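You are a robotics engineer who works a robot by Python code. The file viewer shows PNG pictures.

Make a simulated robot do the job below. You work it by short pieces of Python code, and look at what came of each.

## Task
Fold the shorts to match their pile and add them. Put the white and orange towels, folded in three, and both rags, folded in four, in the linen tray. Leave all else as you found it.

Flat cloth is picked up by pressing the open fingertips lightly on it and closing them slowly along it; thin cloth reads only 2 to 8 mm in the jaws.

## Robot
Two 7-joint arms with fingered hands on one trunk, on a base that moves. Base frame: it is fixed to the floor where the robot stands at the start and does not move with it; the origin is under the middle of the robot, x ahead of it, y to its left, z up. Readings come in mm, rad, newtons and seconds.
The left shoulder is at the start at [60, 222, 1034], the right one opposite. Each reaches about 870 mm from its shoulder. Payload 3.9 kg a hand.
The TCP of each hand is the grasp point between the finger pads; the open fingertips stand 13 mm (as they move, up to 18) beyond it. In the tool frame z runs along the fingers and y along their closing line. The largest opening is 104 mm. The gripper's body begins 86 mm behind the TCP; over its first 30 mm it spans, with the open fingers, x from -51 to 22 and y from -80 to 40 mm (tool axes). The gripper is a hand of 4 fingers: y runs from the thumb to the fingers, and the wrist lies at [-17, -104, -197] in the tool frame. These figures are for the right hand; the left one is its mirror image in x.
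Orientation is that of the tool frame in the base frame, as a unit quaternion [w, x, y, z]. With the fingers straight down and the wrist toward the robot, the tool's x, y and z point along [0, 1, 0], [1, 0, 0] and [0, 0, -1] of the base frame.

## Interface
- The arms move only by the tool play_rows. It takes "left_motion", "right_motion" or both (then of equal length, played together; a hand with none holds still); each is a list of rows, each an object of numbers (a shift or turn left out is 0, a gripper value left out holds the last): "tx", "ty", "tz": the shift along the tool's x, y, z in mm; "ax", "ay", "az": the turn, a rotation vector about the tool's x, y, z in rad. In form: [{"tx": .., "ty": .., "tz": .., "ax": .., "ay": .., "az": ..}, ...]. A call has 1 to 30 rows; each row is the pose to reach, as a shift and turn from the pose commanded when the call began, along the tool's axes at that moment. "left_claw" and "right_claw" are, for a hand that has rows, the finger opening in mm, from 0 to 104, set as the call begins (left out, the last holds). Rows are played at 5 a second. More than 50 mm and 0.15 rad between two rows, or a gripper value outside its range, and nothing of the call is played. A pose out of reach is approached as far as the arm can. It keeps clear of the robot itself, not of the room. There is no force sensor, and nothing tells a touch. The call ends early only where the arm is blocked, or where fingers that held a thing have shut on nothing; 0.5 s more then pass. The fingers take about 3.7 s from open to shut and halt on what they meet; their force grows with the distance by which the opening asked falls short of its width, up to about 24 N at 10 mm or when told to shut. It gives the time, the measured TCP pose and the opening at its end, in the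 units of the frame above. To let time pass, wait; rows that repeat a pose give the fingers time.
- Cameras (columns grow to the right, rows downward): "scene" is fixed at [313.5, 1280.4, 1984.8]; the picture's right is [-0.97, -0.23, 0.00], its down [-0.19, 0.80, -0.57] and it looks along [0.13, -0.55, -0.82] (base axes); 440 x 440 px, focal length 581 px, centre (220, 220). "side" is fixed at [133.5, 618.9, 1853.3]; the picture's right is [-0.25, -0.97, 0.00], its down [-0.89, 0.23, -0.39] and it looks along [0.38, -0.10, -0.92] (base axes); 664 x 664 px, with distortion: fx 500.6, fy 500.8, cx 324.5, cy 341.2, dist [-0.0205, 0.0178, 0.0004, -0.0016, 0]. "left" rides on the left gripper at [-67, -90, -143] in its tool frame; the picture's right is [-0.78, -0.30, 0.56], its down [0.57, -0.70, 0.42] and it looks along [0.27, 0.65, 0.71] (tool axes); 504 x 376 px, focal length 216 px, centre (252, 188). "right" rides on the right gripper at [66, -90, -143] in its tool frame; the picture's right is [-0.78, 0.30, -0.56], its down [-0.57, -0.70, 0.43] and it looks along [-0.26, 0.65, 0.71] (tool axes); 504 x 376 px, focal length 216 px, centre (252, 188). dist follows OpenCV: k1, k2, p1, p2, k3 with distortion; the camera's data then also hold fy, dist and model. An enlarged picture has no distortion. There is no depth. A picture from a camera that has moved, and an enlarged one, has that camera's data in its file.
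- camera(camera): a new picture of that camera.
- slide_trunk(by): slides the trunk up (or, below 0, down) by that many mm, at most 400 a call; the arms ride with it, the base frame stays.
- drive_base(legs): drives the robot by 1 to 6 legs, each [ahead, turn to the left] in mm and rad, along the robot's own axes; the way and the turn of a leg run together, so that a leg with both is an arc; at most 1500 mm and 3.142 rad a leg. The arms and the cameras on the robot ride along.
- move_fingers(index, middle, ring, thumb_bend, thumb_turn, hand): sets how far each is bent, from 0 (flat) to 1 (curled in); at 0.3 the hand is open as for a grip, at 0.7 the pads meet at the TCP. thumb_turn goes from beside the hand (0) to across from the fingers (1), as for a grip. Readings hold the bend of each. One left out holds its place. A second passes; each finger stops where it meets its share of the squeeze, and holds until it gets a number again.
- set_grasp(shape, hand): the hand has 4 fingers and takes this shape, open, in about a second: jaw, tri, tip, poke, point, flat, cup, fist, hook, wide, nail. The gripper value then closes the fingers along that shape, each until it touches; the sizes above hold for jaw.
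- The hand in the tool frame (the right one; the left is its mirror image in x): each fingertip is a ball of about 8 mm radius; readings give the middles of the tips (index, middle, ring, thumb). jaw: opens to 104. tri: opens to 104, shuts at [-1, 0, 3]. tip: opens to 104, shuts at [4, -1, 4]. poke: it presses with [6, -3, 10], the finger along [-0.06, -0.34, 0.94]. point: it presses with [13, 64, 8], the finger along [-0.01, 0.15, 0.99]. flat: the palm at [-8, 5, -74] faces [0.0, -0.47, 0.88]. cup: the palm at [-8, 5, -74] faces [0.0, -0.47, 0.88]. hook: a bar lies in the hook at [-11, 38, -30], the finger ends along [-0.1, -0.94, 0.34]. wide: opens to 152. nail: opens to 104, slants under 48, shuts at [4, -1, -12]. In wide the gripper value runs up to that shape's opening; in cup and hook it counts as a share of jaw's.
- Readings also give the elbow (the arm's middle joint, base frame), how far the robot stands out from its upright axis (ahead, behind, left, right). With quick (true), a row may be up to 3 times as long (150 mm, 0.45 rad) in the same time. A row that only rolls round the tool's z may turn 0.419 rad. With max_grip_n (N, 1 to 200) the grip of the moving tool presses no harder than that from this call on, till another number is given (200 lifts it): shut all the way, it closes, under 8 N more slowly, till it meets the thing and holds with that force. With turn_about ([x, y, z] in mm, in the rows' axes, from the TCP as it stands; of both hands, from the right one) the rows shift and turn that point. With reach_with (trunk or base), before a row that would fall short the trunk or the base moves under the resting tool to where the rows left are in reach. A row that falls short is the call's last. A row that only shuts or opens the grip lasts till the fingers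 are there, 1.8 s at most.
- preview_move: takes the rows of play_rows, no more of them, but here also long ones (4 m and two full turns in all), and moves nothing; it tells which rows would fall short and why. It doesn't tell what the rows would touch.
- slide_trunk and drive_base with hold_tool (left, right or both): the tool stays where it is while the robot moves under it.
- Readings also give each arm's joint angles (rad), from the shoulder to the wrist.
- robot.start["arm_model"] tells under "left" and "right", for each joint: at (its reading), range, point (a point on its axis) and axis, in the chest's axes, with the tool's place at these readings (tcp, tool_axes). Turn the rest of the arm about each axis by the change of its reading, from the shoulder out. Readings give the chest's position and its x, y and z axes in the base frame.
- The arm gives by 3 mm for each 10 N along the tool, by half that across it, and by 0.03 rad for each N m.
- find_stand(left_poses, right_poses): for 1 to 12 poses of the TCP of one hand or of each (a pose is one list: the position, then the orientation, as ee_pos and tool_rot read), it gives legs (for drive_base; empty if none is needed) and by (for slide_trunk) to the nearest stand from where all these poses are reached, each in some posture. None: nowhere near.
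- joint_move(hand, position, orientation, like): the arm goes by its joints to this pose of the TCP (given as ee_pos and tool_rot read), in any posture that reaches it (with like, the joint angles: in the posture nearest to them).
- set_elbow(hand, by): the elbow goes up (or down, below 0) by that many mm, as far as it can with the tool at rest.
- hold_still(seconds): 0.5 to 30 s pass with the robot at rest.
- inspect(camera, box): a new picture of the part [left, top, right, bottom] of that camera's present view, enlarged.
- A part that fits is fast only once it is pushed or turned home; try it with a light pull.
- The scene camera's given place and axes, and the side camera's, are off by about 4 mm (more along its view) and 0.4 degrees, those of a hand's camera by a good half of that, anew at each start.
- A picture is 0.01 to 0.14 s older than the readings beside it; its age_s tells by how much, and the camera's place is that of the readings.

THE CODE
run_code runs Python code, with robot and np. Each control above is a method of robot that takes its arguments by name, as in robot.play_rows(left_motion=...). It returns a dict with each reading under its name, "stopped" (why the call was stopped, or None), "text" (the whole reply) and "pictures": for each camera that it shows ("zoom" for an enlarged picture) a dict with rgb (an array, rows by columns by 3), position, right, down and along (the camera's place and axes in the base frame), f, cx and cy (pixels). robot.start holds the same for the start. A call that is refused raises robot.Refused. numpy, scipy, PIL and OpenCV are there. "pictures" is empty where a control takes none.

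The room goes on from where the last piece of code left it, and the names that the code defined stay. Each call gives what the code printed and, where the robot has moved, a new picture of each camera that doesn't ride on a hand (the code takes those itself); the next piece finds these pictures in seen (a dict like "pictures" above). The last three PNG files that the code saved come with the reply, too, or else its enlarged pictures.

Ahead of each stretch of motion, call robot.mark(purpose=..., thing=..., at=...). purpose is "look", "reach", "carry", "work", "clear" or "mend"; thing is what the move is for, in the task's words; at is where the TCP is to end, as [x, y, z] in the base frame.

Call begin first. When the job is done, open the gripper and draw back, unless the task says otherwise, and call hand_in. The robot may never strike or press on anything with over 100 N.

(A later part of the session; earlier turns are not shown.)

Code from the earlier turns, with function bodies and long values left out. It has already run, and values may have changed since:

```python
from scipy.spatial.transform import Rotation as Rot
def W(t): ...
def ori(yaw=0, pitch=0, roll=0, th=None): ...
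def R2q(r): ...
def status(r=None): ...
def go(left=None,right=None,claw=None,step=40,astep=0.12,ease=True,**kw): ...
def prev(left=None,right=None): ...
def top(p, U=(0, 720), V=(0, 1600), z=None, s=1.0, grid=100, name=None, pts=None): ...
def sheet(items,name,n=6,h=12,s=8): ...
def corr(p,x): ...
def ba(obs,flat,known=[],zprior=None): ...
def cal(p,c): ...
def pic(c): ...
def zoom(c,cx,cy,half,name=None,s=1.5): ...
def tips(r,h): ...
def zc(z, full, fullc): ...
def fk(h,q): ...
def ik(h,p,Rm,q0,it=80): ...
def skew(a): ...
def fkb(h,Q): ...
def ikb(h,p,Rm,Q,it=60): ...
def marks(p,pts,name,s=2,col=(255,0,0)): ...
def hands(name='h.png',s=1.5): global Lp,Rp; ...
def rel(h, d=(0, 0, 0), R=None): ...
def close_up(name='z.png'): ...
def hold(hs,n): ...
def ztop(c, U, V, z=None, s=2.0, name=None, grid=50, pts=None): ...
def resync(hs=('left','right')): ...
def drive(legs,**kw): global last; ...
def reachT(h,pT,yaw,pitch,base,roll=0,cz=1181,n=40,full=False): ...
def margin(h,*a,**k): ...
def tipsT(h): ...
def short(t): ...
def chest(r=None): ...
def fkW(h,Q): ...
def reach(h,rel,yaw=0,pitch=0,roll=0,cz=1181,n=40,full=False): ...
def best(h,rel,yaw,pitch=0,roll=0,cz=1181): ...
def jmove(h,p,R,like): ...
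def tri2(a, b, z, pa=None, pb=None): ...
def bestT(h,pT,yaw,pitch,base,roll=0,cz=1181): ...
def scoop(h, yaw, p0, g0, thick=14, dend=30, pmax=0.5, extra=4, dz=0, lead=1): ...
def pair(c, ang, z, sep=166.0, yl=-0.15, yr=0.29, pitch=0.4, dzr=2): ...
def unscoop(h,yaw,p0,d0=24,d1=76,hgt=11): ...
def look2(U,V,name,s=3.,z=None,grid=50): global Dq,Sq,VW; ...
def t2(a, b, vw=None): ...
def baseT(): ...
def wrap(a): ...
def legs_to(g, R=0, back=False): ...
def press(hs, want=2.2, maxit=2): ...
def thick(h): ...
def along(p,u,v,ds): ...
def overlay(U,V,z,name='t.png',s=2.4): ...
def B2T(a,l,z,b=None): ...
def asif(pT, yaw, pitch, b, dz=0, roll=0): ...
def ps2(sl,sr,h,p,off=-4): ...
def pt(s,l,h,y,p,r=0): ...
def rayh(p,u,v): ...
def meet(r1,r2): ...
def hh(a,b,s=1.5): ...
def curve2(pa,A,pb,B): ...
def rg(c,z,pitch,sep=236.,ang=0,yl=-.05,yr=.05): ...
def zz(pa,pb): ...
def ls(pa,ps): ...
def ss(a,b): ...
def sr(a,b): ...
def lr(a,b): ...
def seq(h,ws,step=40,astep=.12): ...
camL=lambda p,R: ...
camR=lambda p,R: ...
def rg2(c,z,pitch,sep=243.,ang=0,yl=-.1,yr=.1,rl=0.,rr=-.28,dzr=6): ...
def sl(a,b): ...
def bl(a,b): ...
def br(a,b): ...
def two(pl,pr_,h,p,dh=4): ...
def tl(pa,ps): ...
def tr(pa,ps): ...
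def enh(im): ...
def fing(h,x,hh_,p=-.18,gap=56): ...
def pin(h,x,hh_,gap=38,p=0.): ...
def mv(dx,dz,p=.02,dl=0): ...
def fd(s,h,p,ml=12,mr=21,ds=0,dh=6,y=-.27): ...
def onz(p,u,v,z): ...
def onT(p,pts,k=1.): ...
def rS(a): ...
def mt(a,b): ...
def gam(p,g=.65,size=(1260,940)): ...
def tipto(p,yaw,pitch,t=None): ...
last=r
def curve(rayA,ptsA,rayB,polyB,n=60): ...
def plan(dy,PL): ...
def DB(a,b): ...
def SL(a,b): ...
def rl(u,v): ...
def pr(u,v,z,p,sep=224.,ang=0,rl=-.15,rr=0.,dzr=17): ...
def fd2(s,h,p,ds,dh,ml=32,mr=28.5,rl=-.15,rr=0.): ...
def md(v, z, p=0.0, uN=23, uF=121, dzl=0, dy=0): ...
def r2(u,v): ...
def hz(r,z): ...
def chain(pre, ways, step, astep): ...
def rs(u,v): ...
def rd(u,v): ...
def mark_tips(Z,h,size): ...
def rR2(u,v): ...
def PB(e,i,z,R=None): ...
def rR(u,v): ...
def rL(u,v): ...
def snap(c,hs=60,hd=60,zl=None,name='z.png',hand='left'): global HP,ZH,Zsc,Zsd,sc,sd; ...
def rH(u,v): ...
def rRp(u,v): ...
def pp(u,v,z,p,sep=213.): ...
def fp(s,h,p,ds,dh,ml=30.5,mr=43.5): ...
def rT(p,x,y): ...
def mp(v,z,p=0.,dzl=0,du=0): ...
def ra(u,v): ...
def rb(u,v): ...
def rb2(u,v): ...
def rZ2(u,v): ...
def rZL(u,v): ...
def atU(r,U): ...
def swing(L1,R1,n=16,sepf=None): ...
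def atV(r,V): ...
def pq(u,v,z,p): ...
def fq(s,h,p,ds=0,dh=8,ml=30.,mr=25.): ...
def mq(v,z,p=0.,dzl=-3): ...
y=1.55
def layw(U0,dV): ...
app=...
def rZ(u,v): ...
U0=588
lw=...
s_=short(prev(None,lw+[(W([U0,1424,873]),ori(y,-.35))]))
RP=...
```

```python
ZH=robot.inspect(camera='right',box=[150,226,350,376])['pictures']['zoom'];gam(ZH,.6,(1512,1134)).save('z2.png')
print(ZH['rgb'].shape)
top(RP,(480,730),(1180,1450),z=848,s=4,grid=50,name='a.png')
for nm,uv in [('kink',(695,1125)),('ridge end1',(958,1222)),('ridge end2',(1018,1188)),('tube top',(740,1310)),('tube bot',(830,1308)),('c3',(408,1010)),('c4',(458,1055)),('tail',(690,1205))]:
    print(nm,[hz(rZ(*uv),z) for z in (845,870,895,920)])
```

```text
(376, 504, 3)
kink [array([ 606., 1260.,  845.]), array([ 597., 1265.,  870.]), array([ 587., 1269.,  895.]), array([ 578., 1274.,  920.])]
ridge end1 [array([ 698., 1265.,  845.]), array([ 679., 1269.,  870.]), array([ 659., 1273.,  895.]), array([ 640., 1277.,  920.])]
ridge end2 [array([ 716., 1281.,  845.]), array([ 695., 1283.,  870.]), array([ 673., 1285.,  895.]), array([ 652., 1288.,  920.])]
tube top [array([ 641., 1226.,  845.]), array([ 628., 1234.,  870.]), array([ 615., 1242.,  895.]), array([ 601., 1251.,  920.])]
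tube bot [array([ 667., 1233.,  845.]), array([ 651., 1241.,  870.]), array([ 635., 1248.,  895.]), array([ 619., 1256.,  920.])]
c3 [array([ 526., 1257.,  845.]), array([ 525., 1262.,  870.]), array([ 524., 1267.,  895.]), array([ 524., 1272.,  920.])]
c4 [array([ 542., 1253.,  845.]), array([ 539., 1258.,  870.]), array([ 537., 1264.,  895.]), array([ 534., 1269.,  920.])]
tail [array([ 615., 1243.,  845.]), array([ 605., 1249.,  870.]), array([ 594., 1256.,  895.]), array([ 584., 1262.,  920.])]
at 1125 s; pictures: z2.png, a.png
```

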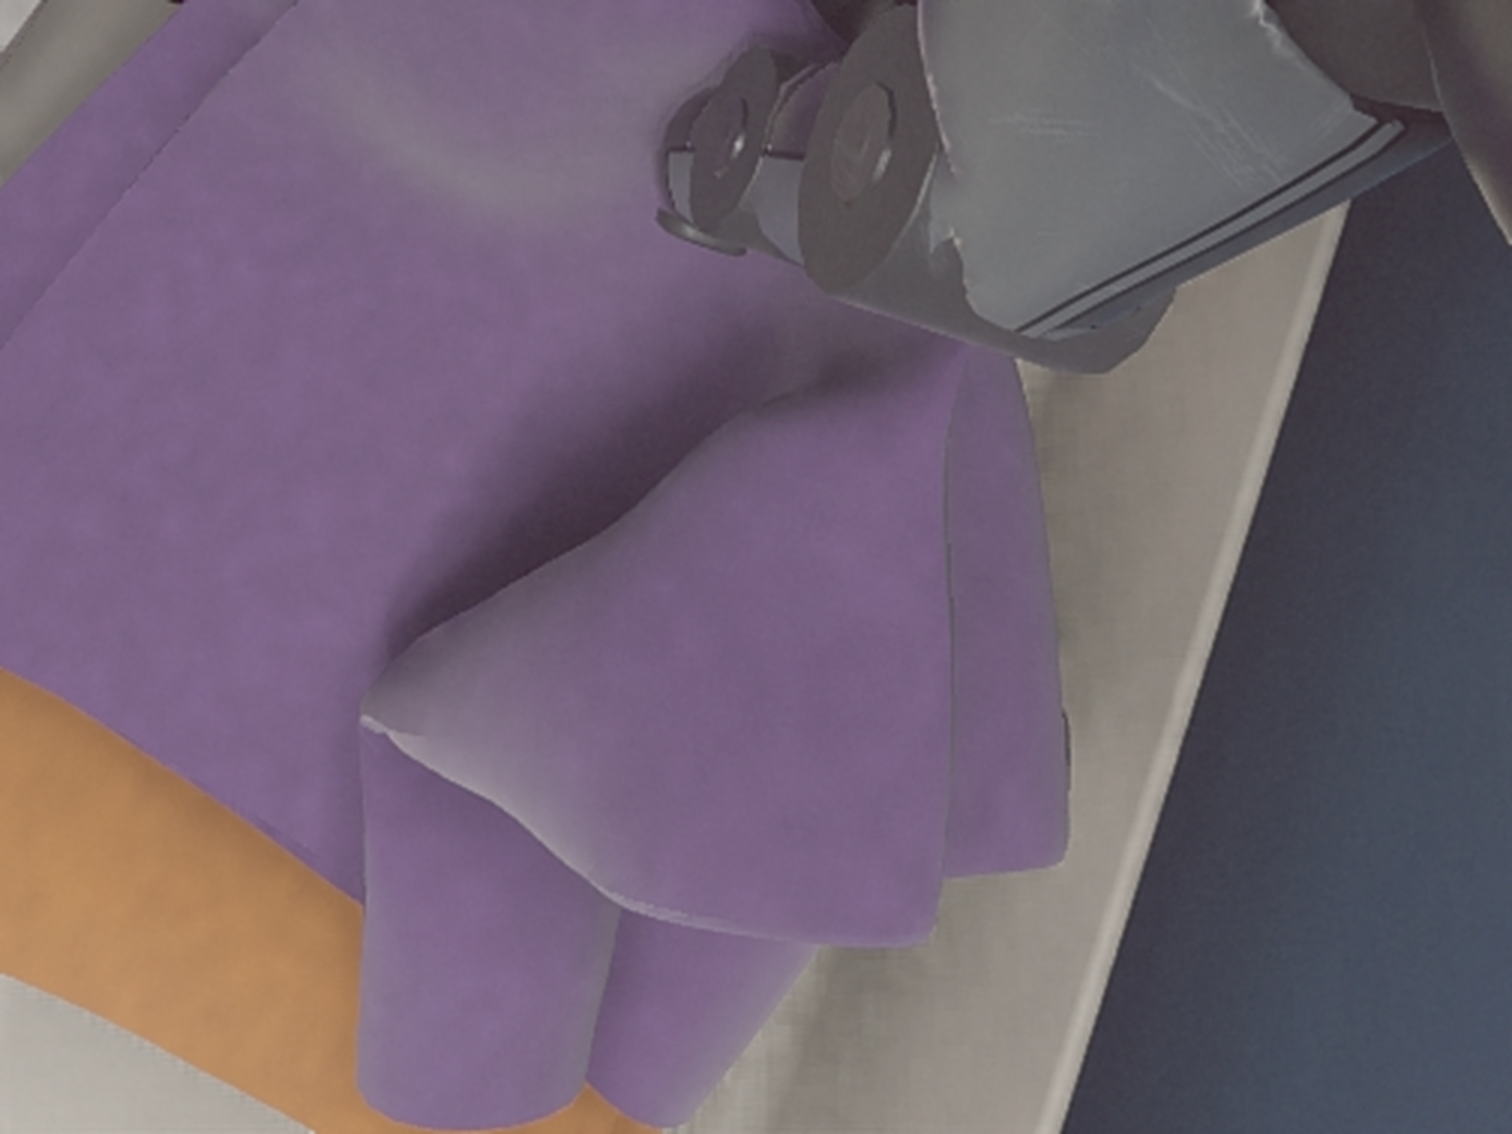

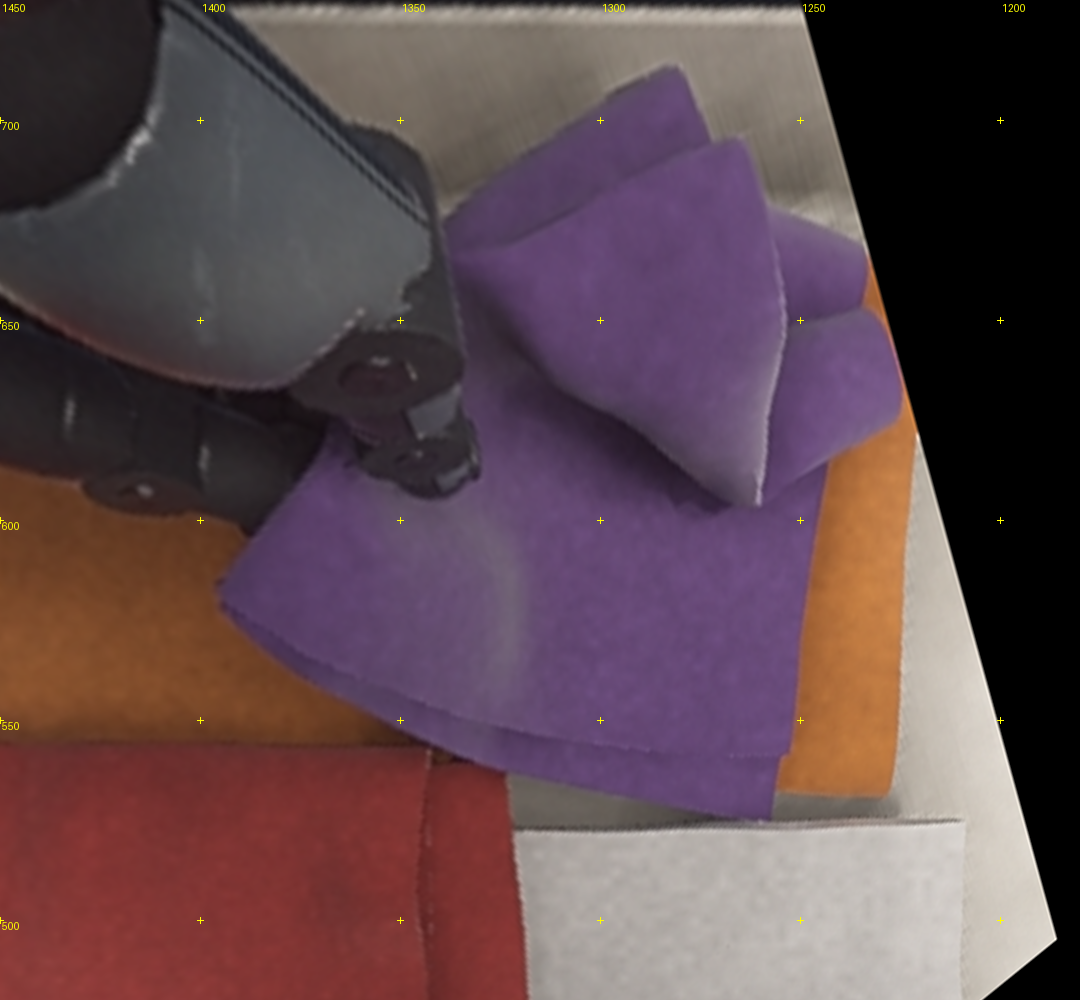

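```python
def tw(U,V,z,p,a,rl=0.): return (W([U,V,z]),ori(y,p,rl)*Rot.from_euler('z',-a))
w1=[tw(588,1350,914,-.3,.3),tw(589,1356,912,-.3,.62)]
w2=[tw(590,1380,890,-.35,.62),tw(590,1398,877,-.35,.55)]
s_=prev(None,w1+w2);print(s_[:600])
if s_.startswith('every'):
    robot.mark(purpose='mend',thing='purple rag',at=[float(x) for x in w2[-1][0]])
    go(right=w1,step=12,astep=.09)
    status();print(thick('right'))
    RP=pic('right');gam(RP,.6,(1764,1316)).save('z.png')
    top(RP,(480,730),(1180,1450),z=848,s=4,grid=50,name='a.png')
```

```text
right hand would fall short: row 2, 3, 4 (row 2: the arm is stretched; short by 4.0 mm and 0.192 rad; no clear posture reaches the last pose from here; it does with the base 300.0 mm ahead and 0.0 to the left and the trunk moved by -150.0; it does with the tool turned by [0.332, -0.384, 0.157] rad about the base axes; with reach_with the robot looks for a place from which the rows are in reach)
right fingertips at the last pose, as now bent (base frame): [[721.0, 1581.0, 874.0], [734.0, 1594.0, 870.0], [750.0, 1605.0, 872.0], [738.0, 1575.0, 878.0]]
at 1125 s; pictures: scene, side
```

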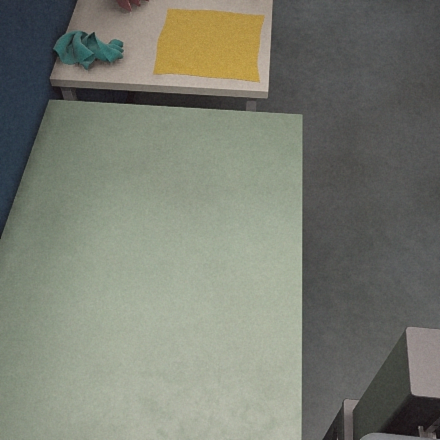

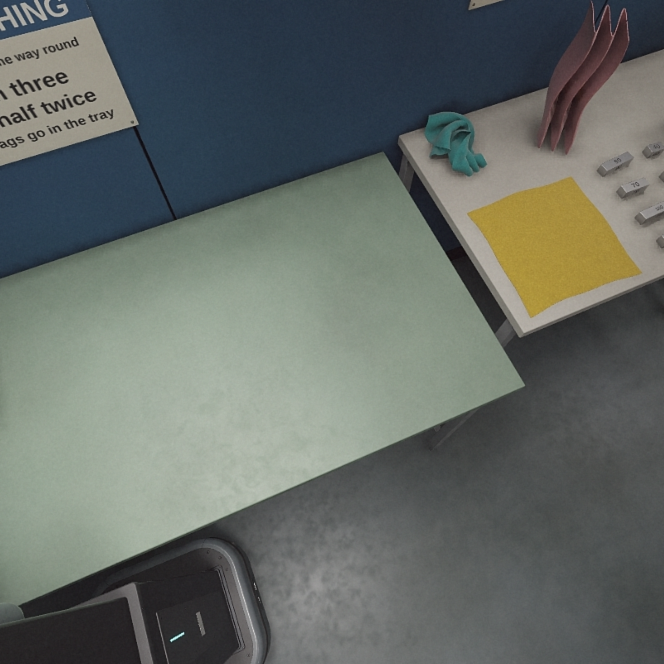

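```python
for p in (-.3,-.4,-.5):
  for a in (.45,.6,.75):
    w1=[(W([588,1350,913]),ori(y+a/2,(p-.31)/2)),(W([589,1356,912]),ori(y+a,p))]
    w2=[(W([590,1380,890]),ori(y+a,p)),(W([590,1398,877]),ori(y+a,p)),(W([596,1422,875]),ori(y+a,p))]
    print(p,a,prev(None,w1+w2)[:130].split('\n')[0])
```

```text
-0.3 0.45 right hand would fall short: row 5 (row 5: the arm is stretched; short by 23.0 mm and 0.0 rad; no clear posture reaches the last p
-0.3 0.6 right hand would fall short: row 4, 5 (row 4: the arm is stretched; short by 8.0 mm and 0.0 rad; no clear posture reaches the last
-0.3 0.75 right hand would fall short: row 4, 5 (row 4: the arm is stretched; short by 21.0 mm and 0.0 rad; no clear posture reaches the las
-0.4 0.45 right hand would fall short: row 5 (row 5: the arm is stretched; short by 23.0 mm and 0.0 rad; no clear posture reaches the last p
-0.4 0.6 right hand would fall short: row 4, 5 (row 4: the arm is stretched; short by 6.0 mm and 0.0 rad; no clear posture reaches the last
-0.4 0.75 right hand would fall short: row 4, 5 (row 4: the arm is stretched; short by 8.0 mm and 0.0 rad; no clear posture reaches the last
-0.5 0.45 right hand would fall short: row 5 (row 5: the arm is stretched; short by 26.0 mm and 0.0 rad; no clear posture reaches the last p
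-0.5 0.6 right hand would fall short: row 5 (row 5: the arm is stretched; short by 25.0 mm and 0.0 rad; no clear posture reaches the last p
-0.5 0.75 right hand would fall short: row 5 (row 5: the arm is stretched; short by 23.0 mm and 0.0 rad; no clear posture reaches the last p
at 1125 s; pictures: scene, side
```

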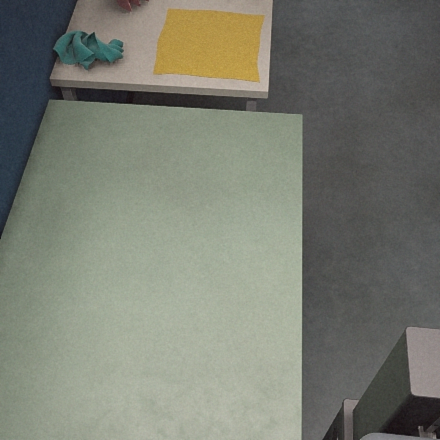

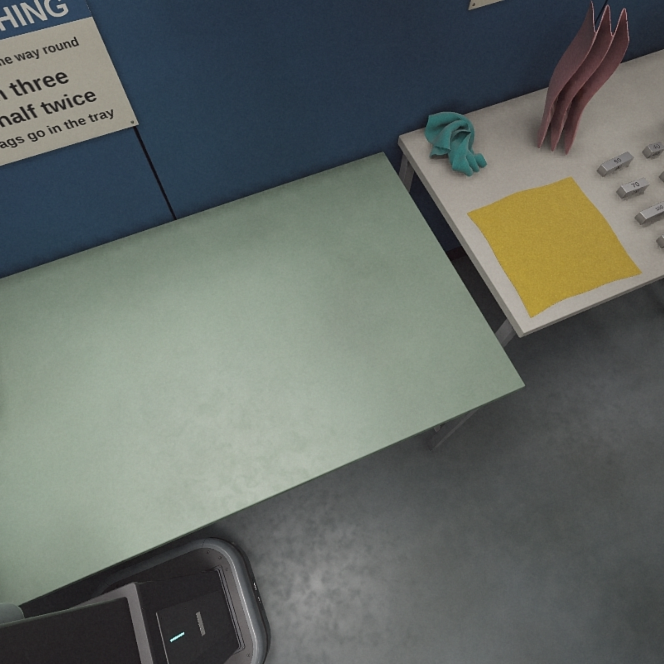

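```python
w1=[(W([588,1351,911]),ori(y+.3,-.33)),(W([589,1357,909]),ori(y+.62,-.36))]
s_=short(prev(None,w1));print(s_)
if s_.startswith('every'):
    robot.mark(purpose='mend',thing='purple rag',at=[float(x) for x in w1[-1][0]])
    go(right=w1,step=12,astep=.09)
    status();print(thick('right'))
    RP=pic('right');gam(RP,.6,(1764,1316)).save('z.png')
    top(RP,(480,730),(1180,1450),z=848,s=4,grid=50,name='a.png')
```

```text
every row is in reach
left T [-384.6 1483.6 1000. ] err [ 0.7 -1.3  0.1] rot err 0.002 gap 28.8 elb [-669. 1136. 1219.] q [ 0.36  1.68 -0.45  2.51  1.   -1.03  1.06]
right T [ 589.4 1355.6  908.4] err [ 0.6 -1.3 -0.6] rot err 0.005 gap 0.0 elb [ 331. 1173. 1233.] q [ 1.2   1.59 -1.9   0.72  2.6  -1.22 -1.49]
base [-164.  996.] 1.546 chest z 1186.2 t 1127.3 stopped None
[5.1 7. ]
at 1128 s; pictures: scene, side, z.png, a.png
```

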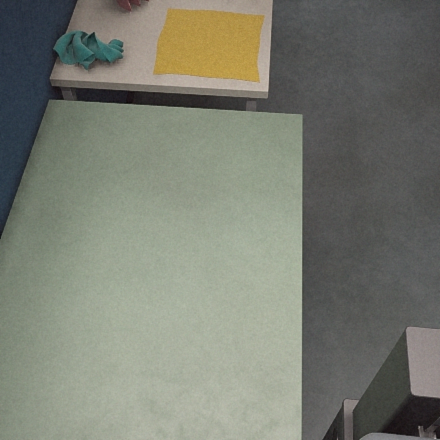

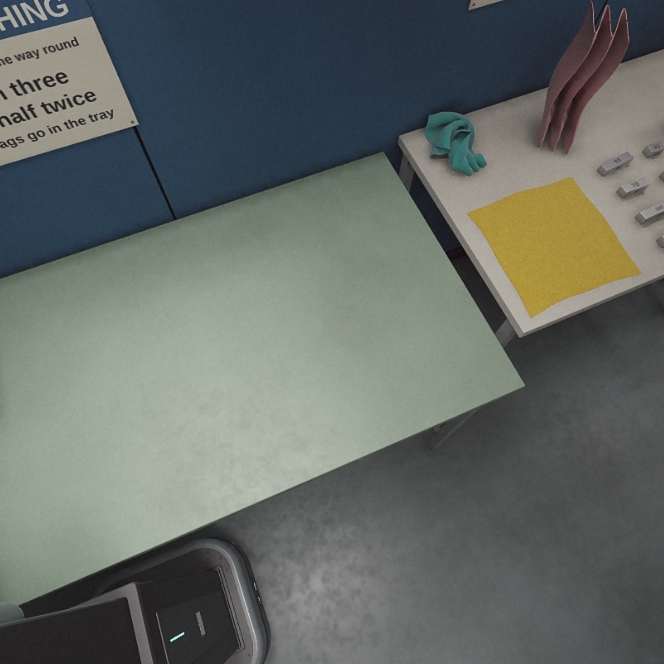

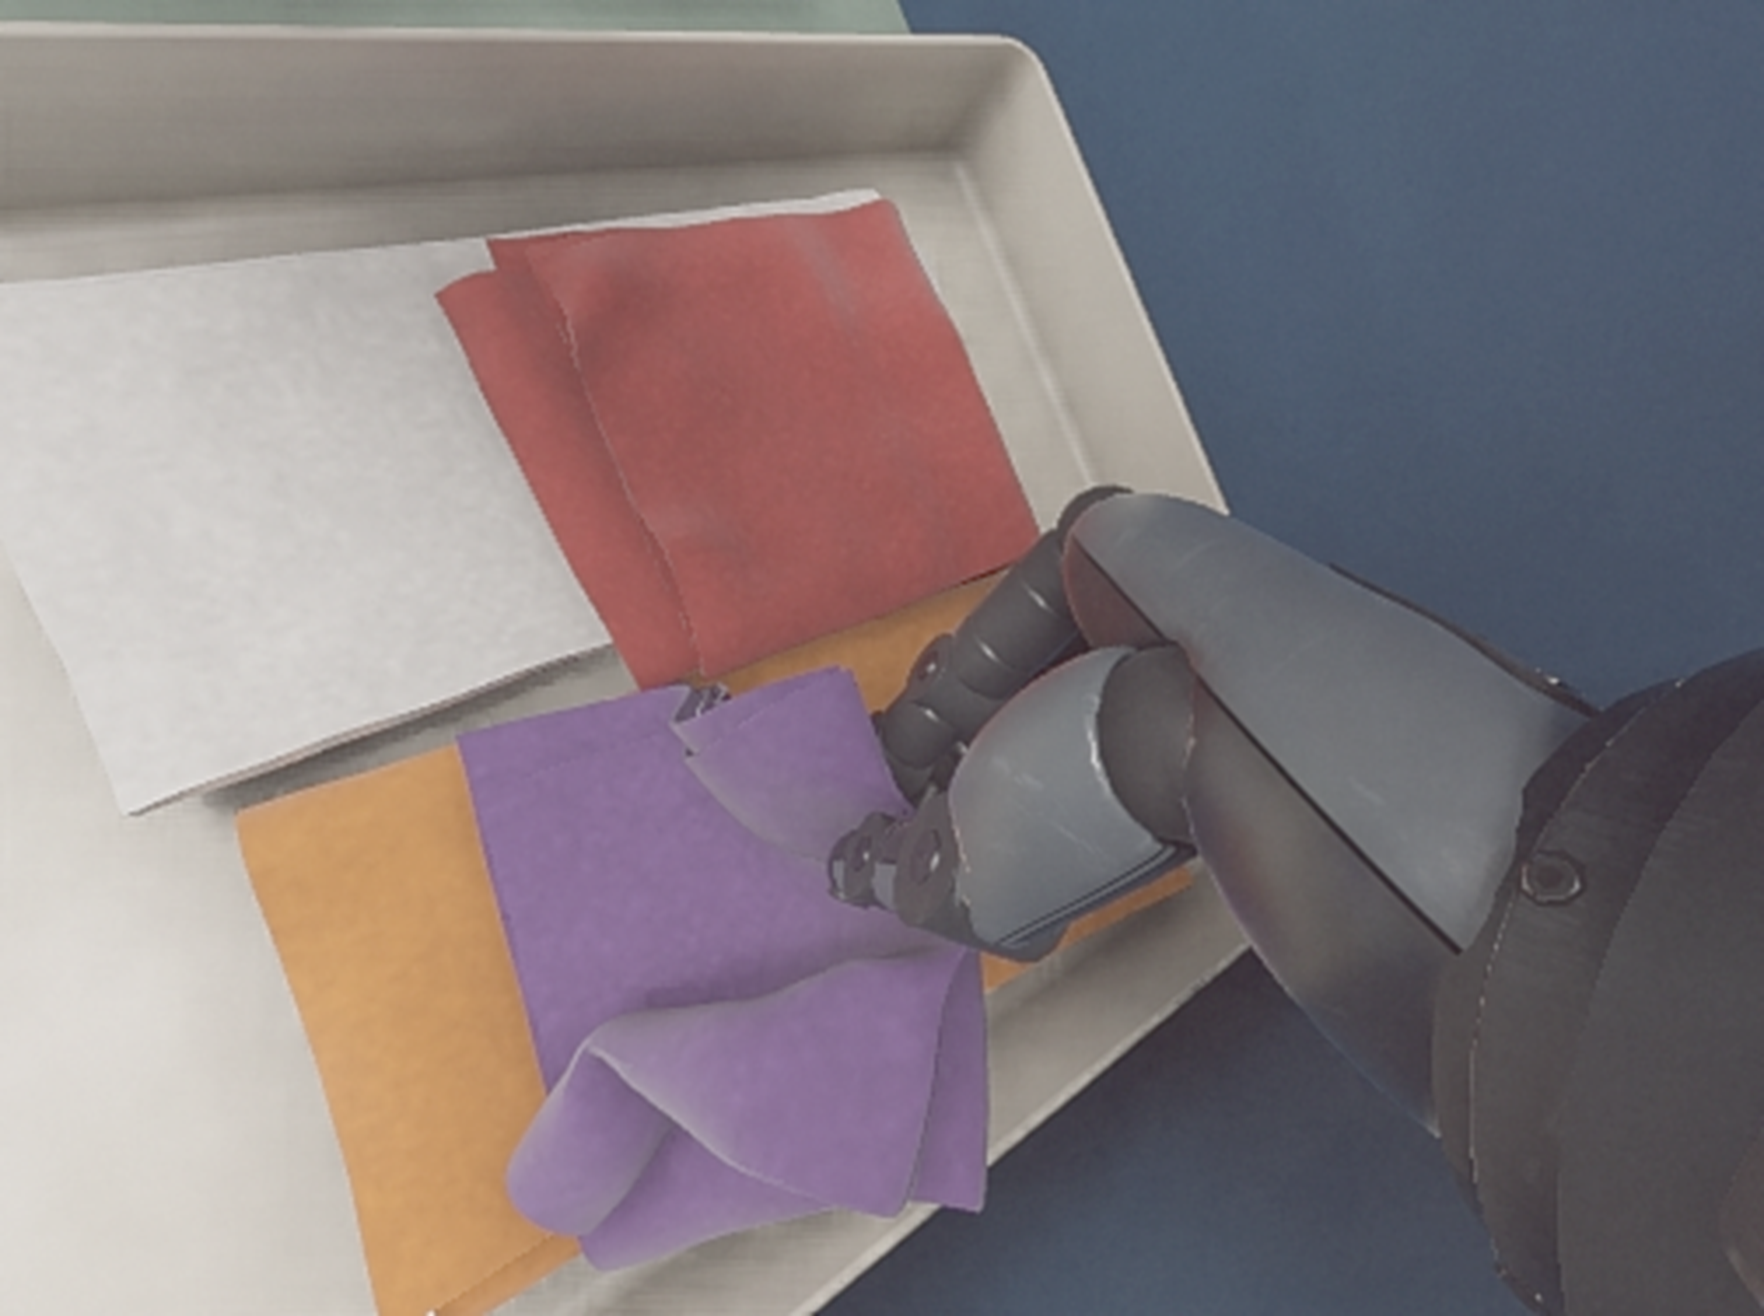

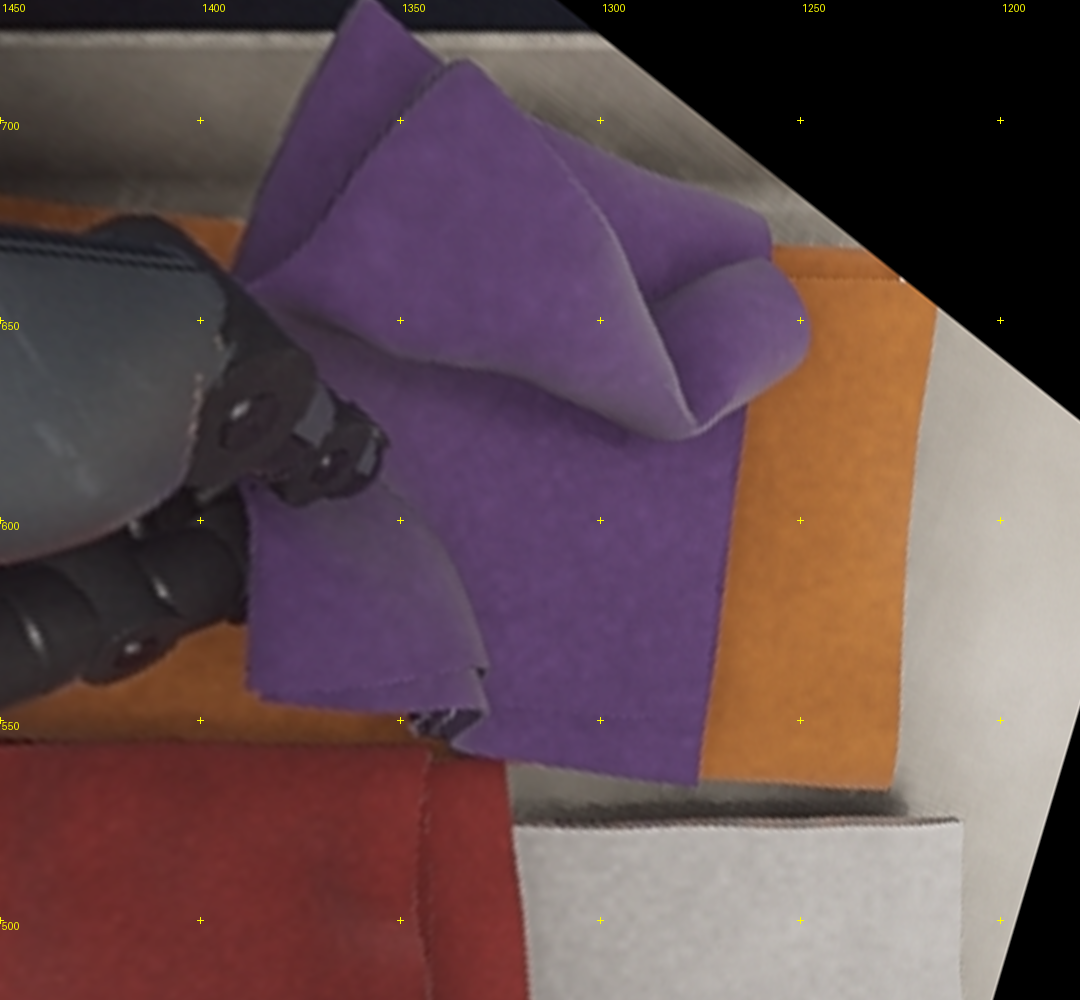

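```python
print(last['right_bend'],last['right_fingertips'],last['right_shape'])
print(tipsT('right'))
for nm,uv in [('kink',(590,1048)),('ridge end1',(897,1213)),('ridge end2',(980,1210)),('tube top',(550,1230)),('tube bot',(600,1268)),('c3',(458,738)),('apex',(845,668)),('orange far edge',(432,1313)),('orange far edge2',(1190,875))]:
    print(nm,[hz(rZ(*uv),z) for z in (838,870,895,920)])
ZH=robot.inspect(camera='right',box=[110,170,370,365])['pictures']['zoom'];gam(ZH,.6,(1512,1134)).save('z2.png')
```

```text
[0.71, 0.71, 0.72, 0.67, 1.0] [[7.0, 2.1, 4.1], [-11.1, 4.3, 3.5], [-29.9, 2.4, -0.8], [-2.3, -14.7, 2.6]] jaw
[[ 583. 1352.  904.]
 [ 597. 1364.  904.]
 [ 613. 1374.  908.]
 [ 600. 1345.  911.]]
kink [array([ 627., 1276.,  838.]), array([ 617., 1277.,  870.]), array([ 610., 1279.,  895.]), array([ 602., 1280.,  920.])]
ridge end1 [array([ 722., 1336.,  838.]), array([ 699., 1330.,  870.]), array([ 682., 1325.,  895.]), array([ 664., 1320.,  920.])]
ridge end2 [array([ 739., 1361.,  838.]), array([ 714., 1352.,  870.]), array([ 695., 1344.,  895.]), array([ 676., 1336.,  920.])]
tube top [array([ 664., 1251.,  838.]), array([ 649., 1256.,  870.]), array([ 638., 1260.,  895.]), array([ 626., 1264.,  920.])]
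tube bot [array([ 680., 1258.,  838.]), array([ 663., 1262.,  870.]), array([ 650., 1265.,  895.]), array([ 637., 1268.,  920.])]
c3 [array([ 533., 1275.,  838.]), array([ 536., 1277.,  870.]), array([ 538., 1278.,  895.]), array([ 540., 1280.,  920.])]
apex [array([ 557., 1391.,  838.]), array([ 556., 1377.,  870.]), array([ 556., 1366.,  895.]), array([ 556., 1356.,  920.])]
orange far edge [array([ 665., 1222.,  838.]), array([ 650., 1231.,  870.]), array([ 638., 1238.,  895.]), array([ 627., 1244.,  920.])]
orange far edge2 [array([ 689., 1498.,  838.]), array([ 671., 1470.,  870.]), array([ 657., 1448.,  895.]), array([ 643., 1426.,  920.])]
at 1128 s; pictures: z2.png
```

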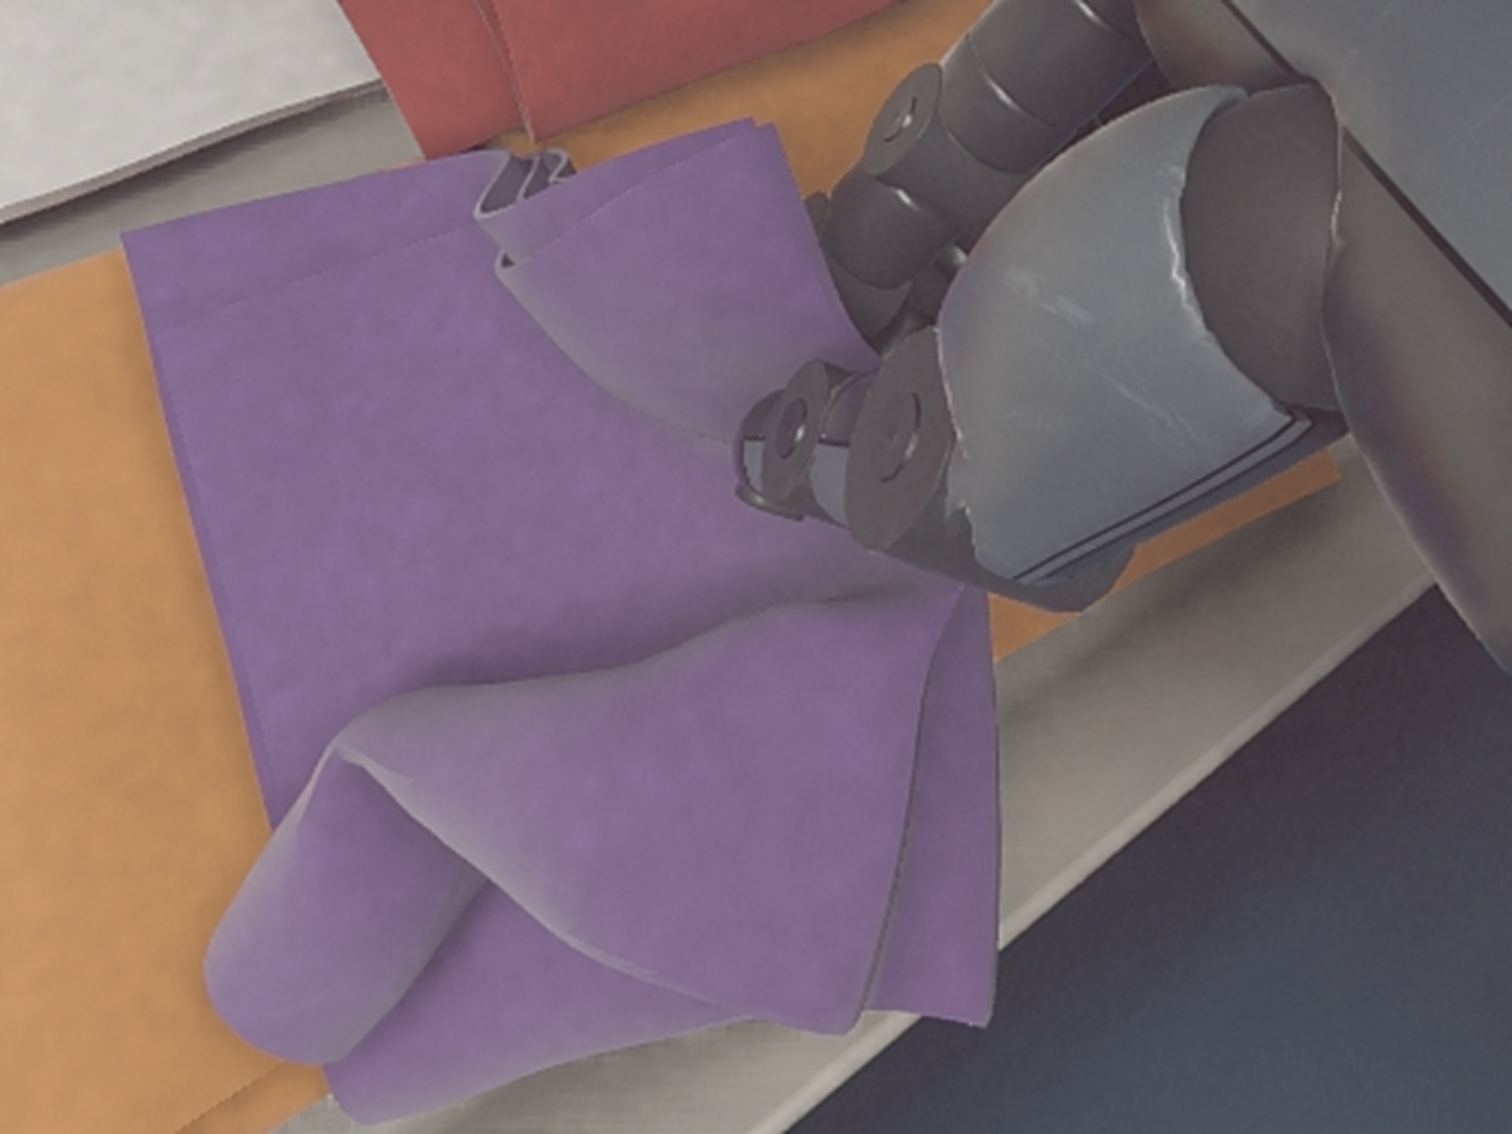

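```python
r=robot.move_fingers(middle=0.55,ring=0.48,hand='right');last=r
print(last['right_bend'],last['right_fingertips']);print(tipsT('right'))
RP=pic('right');gam(RP,.6,(1764,1316)).save('z.png')
top(RP,(480,730),(1180,1450),z=848,s=4,grid=50,name='a.png')
```

```text
[0.7, 0.56, 0.54, 0.69, 1.0] [[6.6, 3.4, 4.1], [-10.3, 25.7, 4.8], [-31.9, 28.4, 0.2], [-4.5, -9.5, 1.3]]
[[ 583. 1353.  903.]
 [ 586. 1380.  895.]
 [ 601. 1395.  898.]
 [ 599. 1350.  910.]]
at 1129 s; pictures: scene, side, z.png, a.png
```

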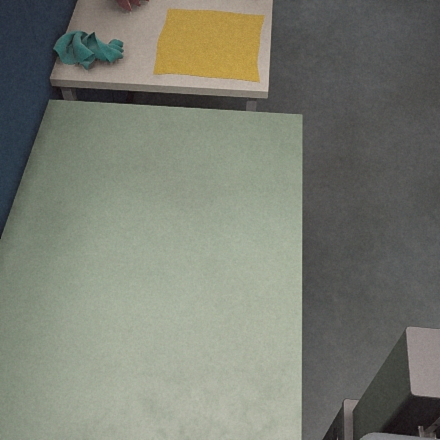

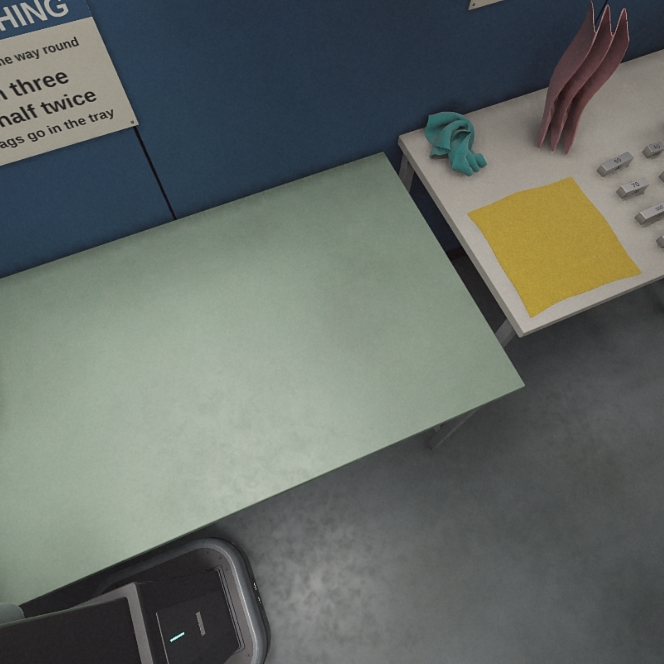

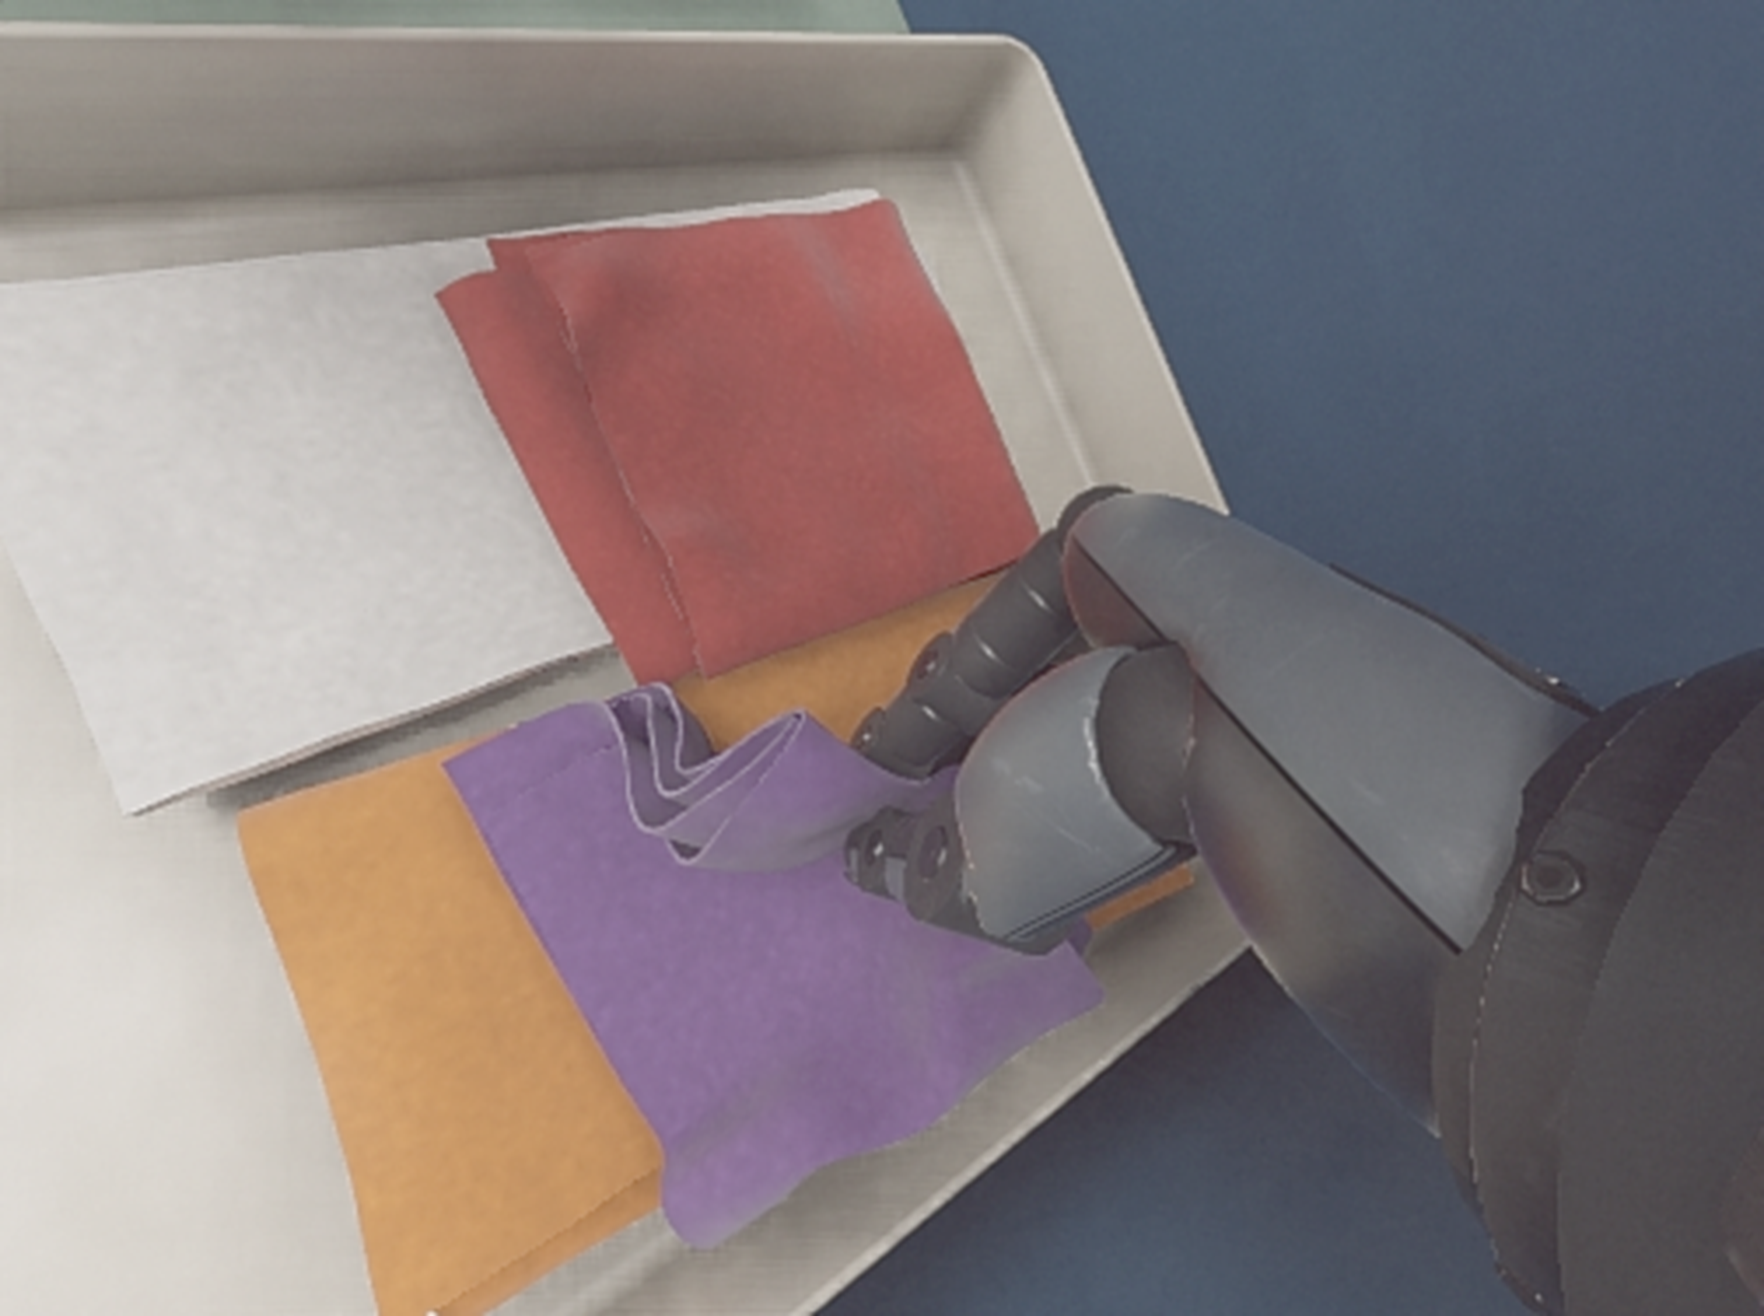

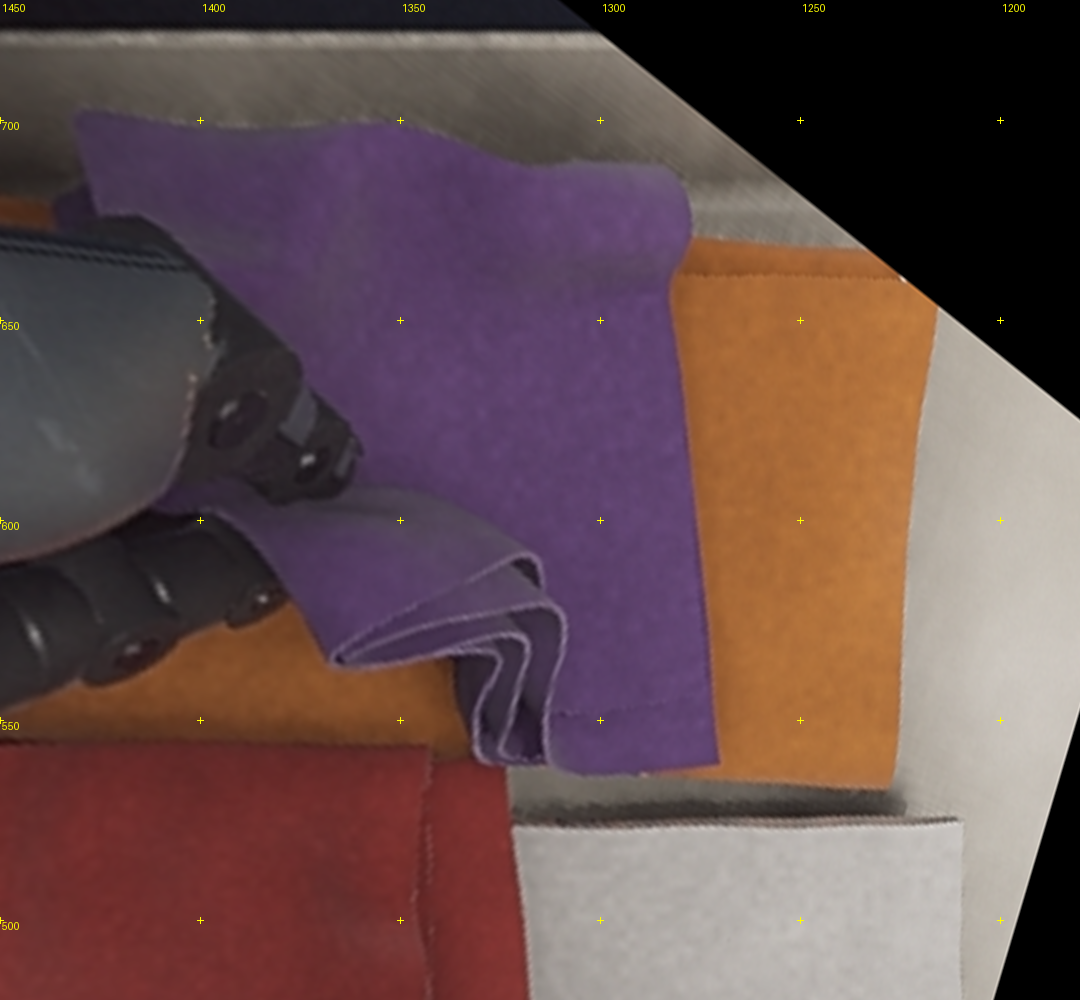

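```python
w1=[(W([587,1366,903]),ori(y+.3,-.34)),(W([585,1382,892]),ori(y-.05,-.32)),(W([584,1396,882]),ori(y-.25,-.3))]
s_=short(prev(None,w1));print(s_)
if s_.startswith('every'):
    robot.mark(purpose='carry',thing='purple rag',at=[float(x) for x in w1[-1][0]])
    go(right=w1,step=12,astep=.1)
    status();print(last['right_fingertips']);print(tipsT('right'))
    RP=pic('right');gam(RP,.6,(1764,1316)).save('z.png')
    top(RP,(480,730),(1200,1470),z=848,s=4,grid=50,name='a.png')
```

```text
every row is in reach
left T [-384.7 1484.   999.9] err [ 0.6 -1.  -0. ] rot err 0.000 gap 28.8 elb [-669. 1136. 1219.] q [ 0.36  1.68 -0.45  2.51  1.   -1.03  1.06]
right T [ 584.3 1394.2  881.9] err [ 0.6 -1.8 -0.1] rot err 0.003 gap 1.4 elb [ 335. 1155. 1245.] q [ 1.25  1.66 -1.96  0.99  2.42 -0.79 -0.48]
base [-164.  996.] 1.546 chest z 1186.1 t 1132.0 stopped None
[[6.6, 3.4, 4.1], [-10.9, 27.3, 3.6], [-33.3, 37.3, 0.0], [-5.0, -8.7, 2.5]]
[[ 579. 1398.  877.]
 [ 602. 1415.  870.]
 [ 626. 1420.  871.]
 [ 587. 1384.  882.]]
at 1132 s; pictures: scene, side, z.png, a.png
```

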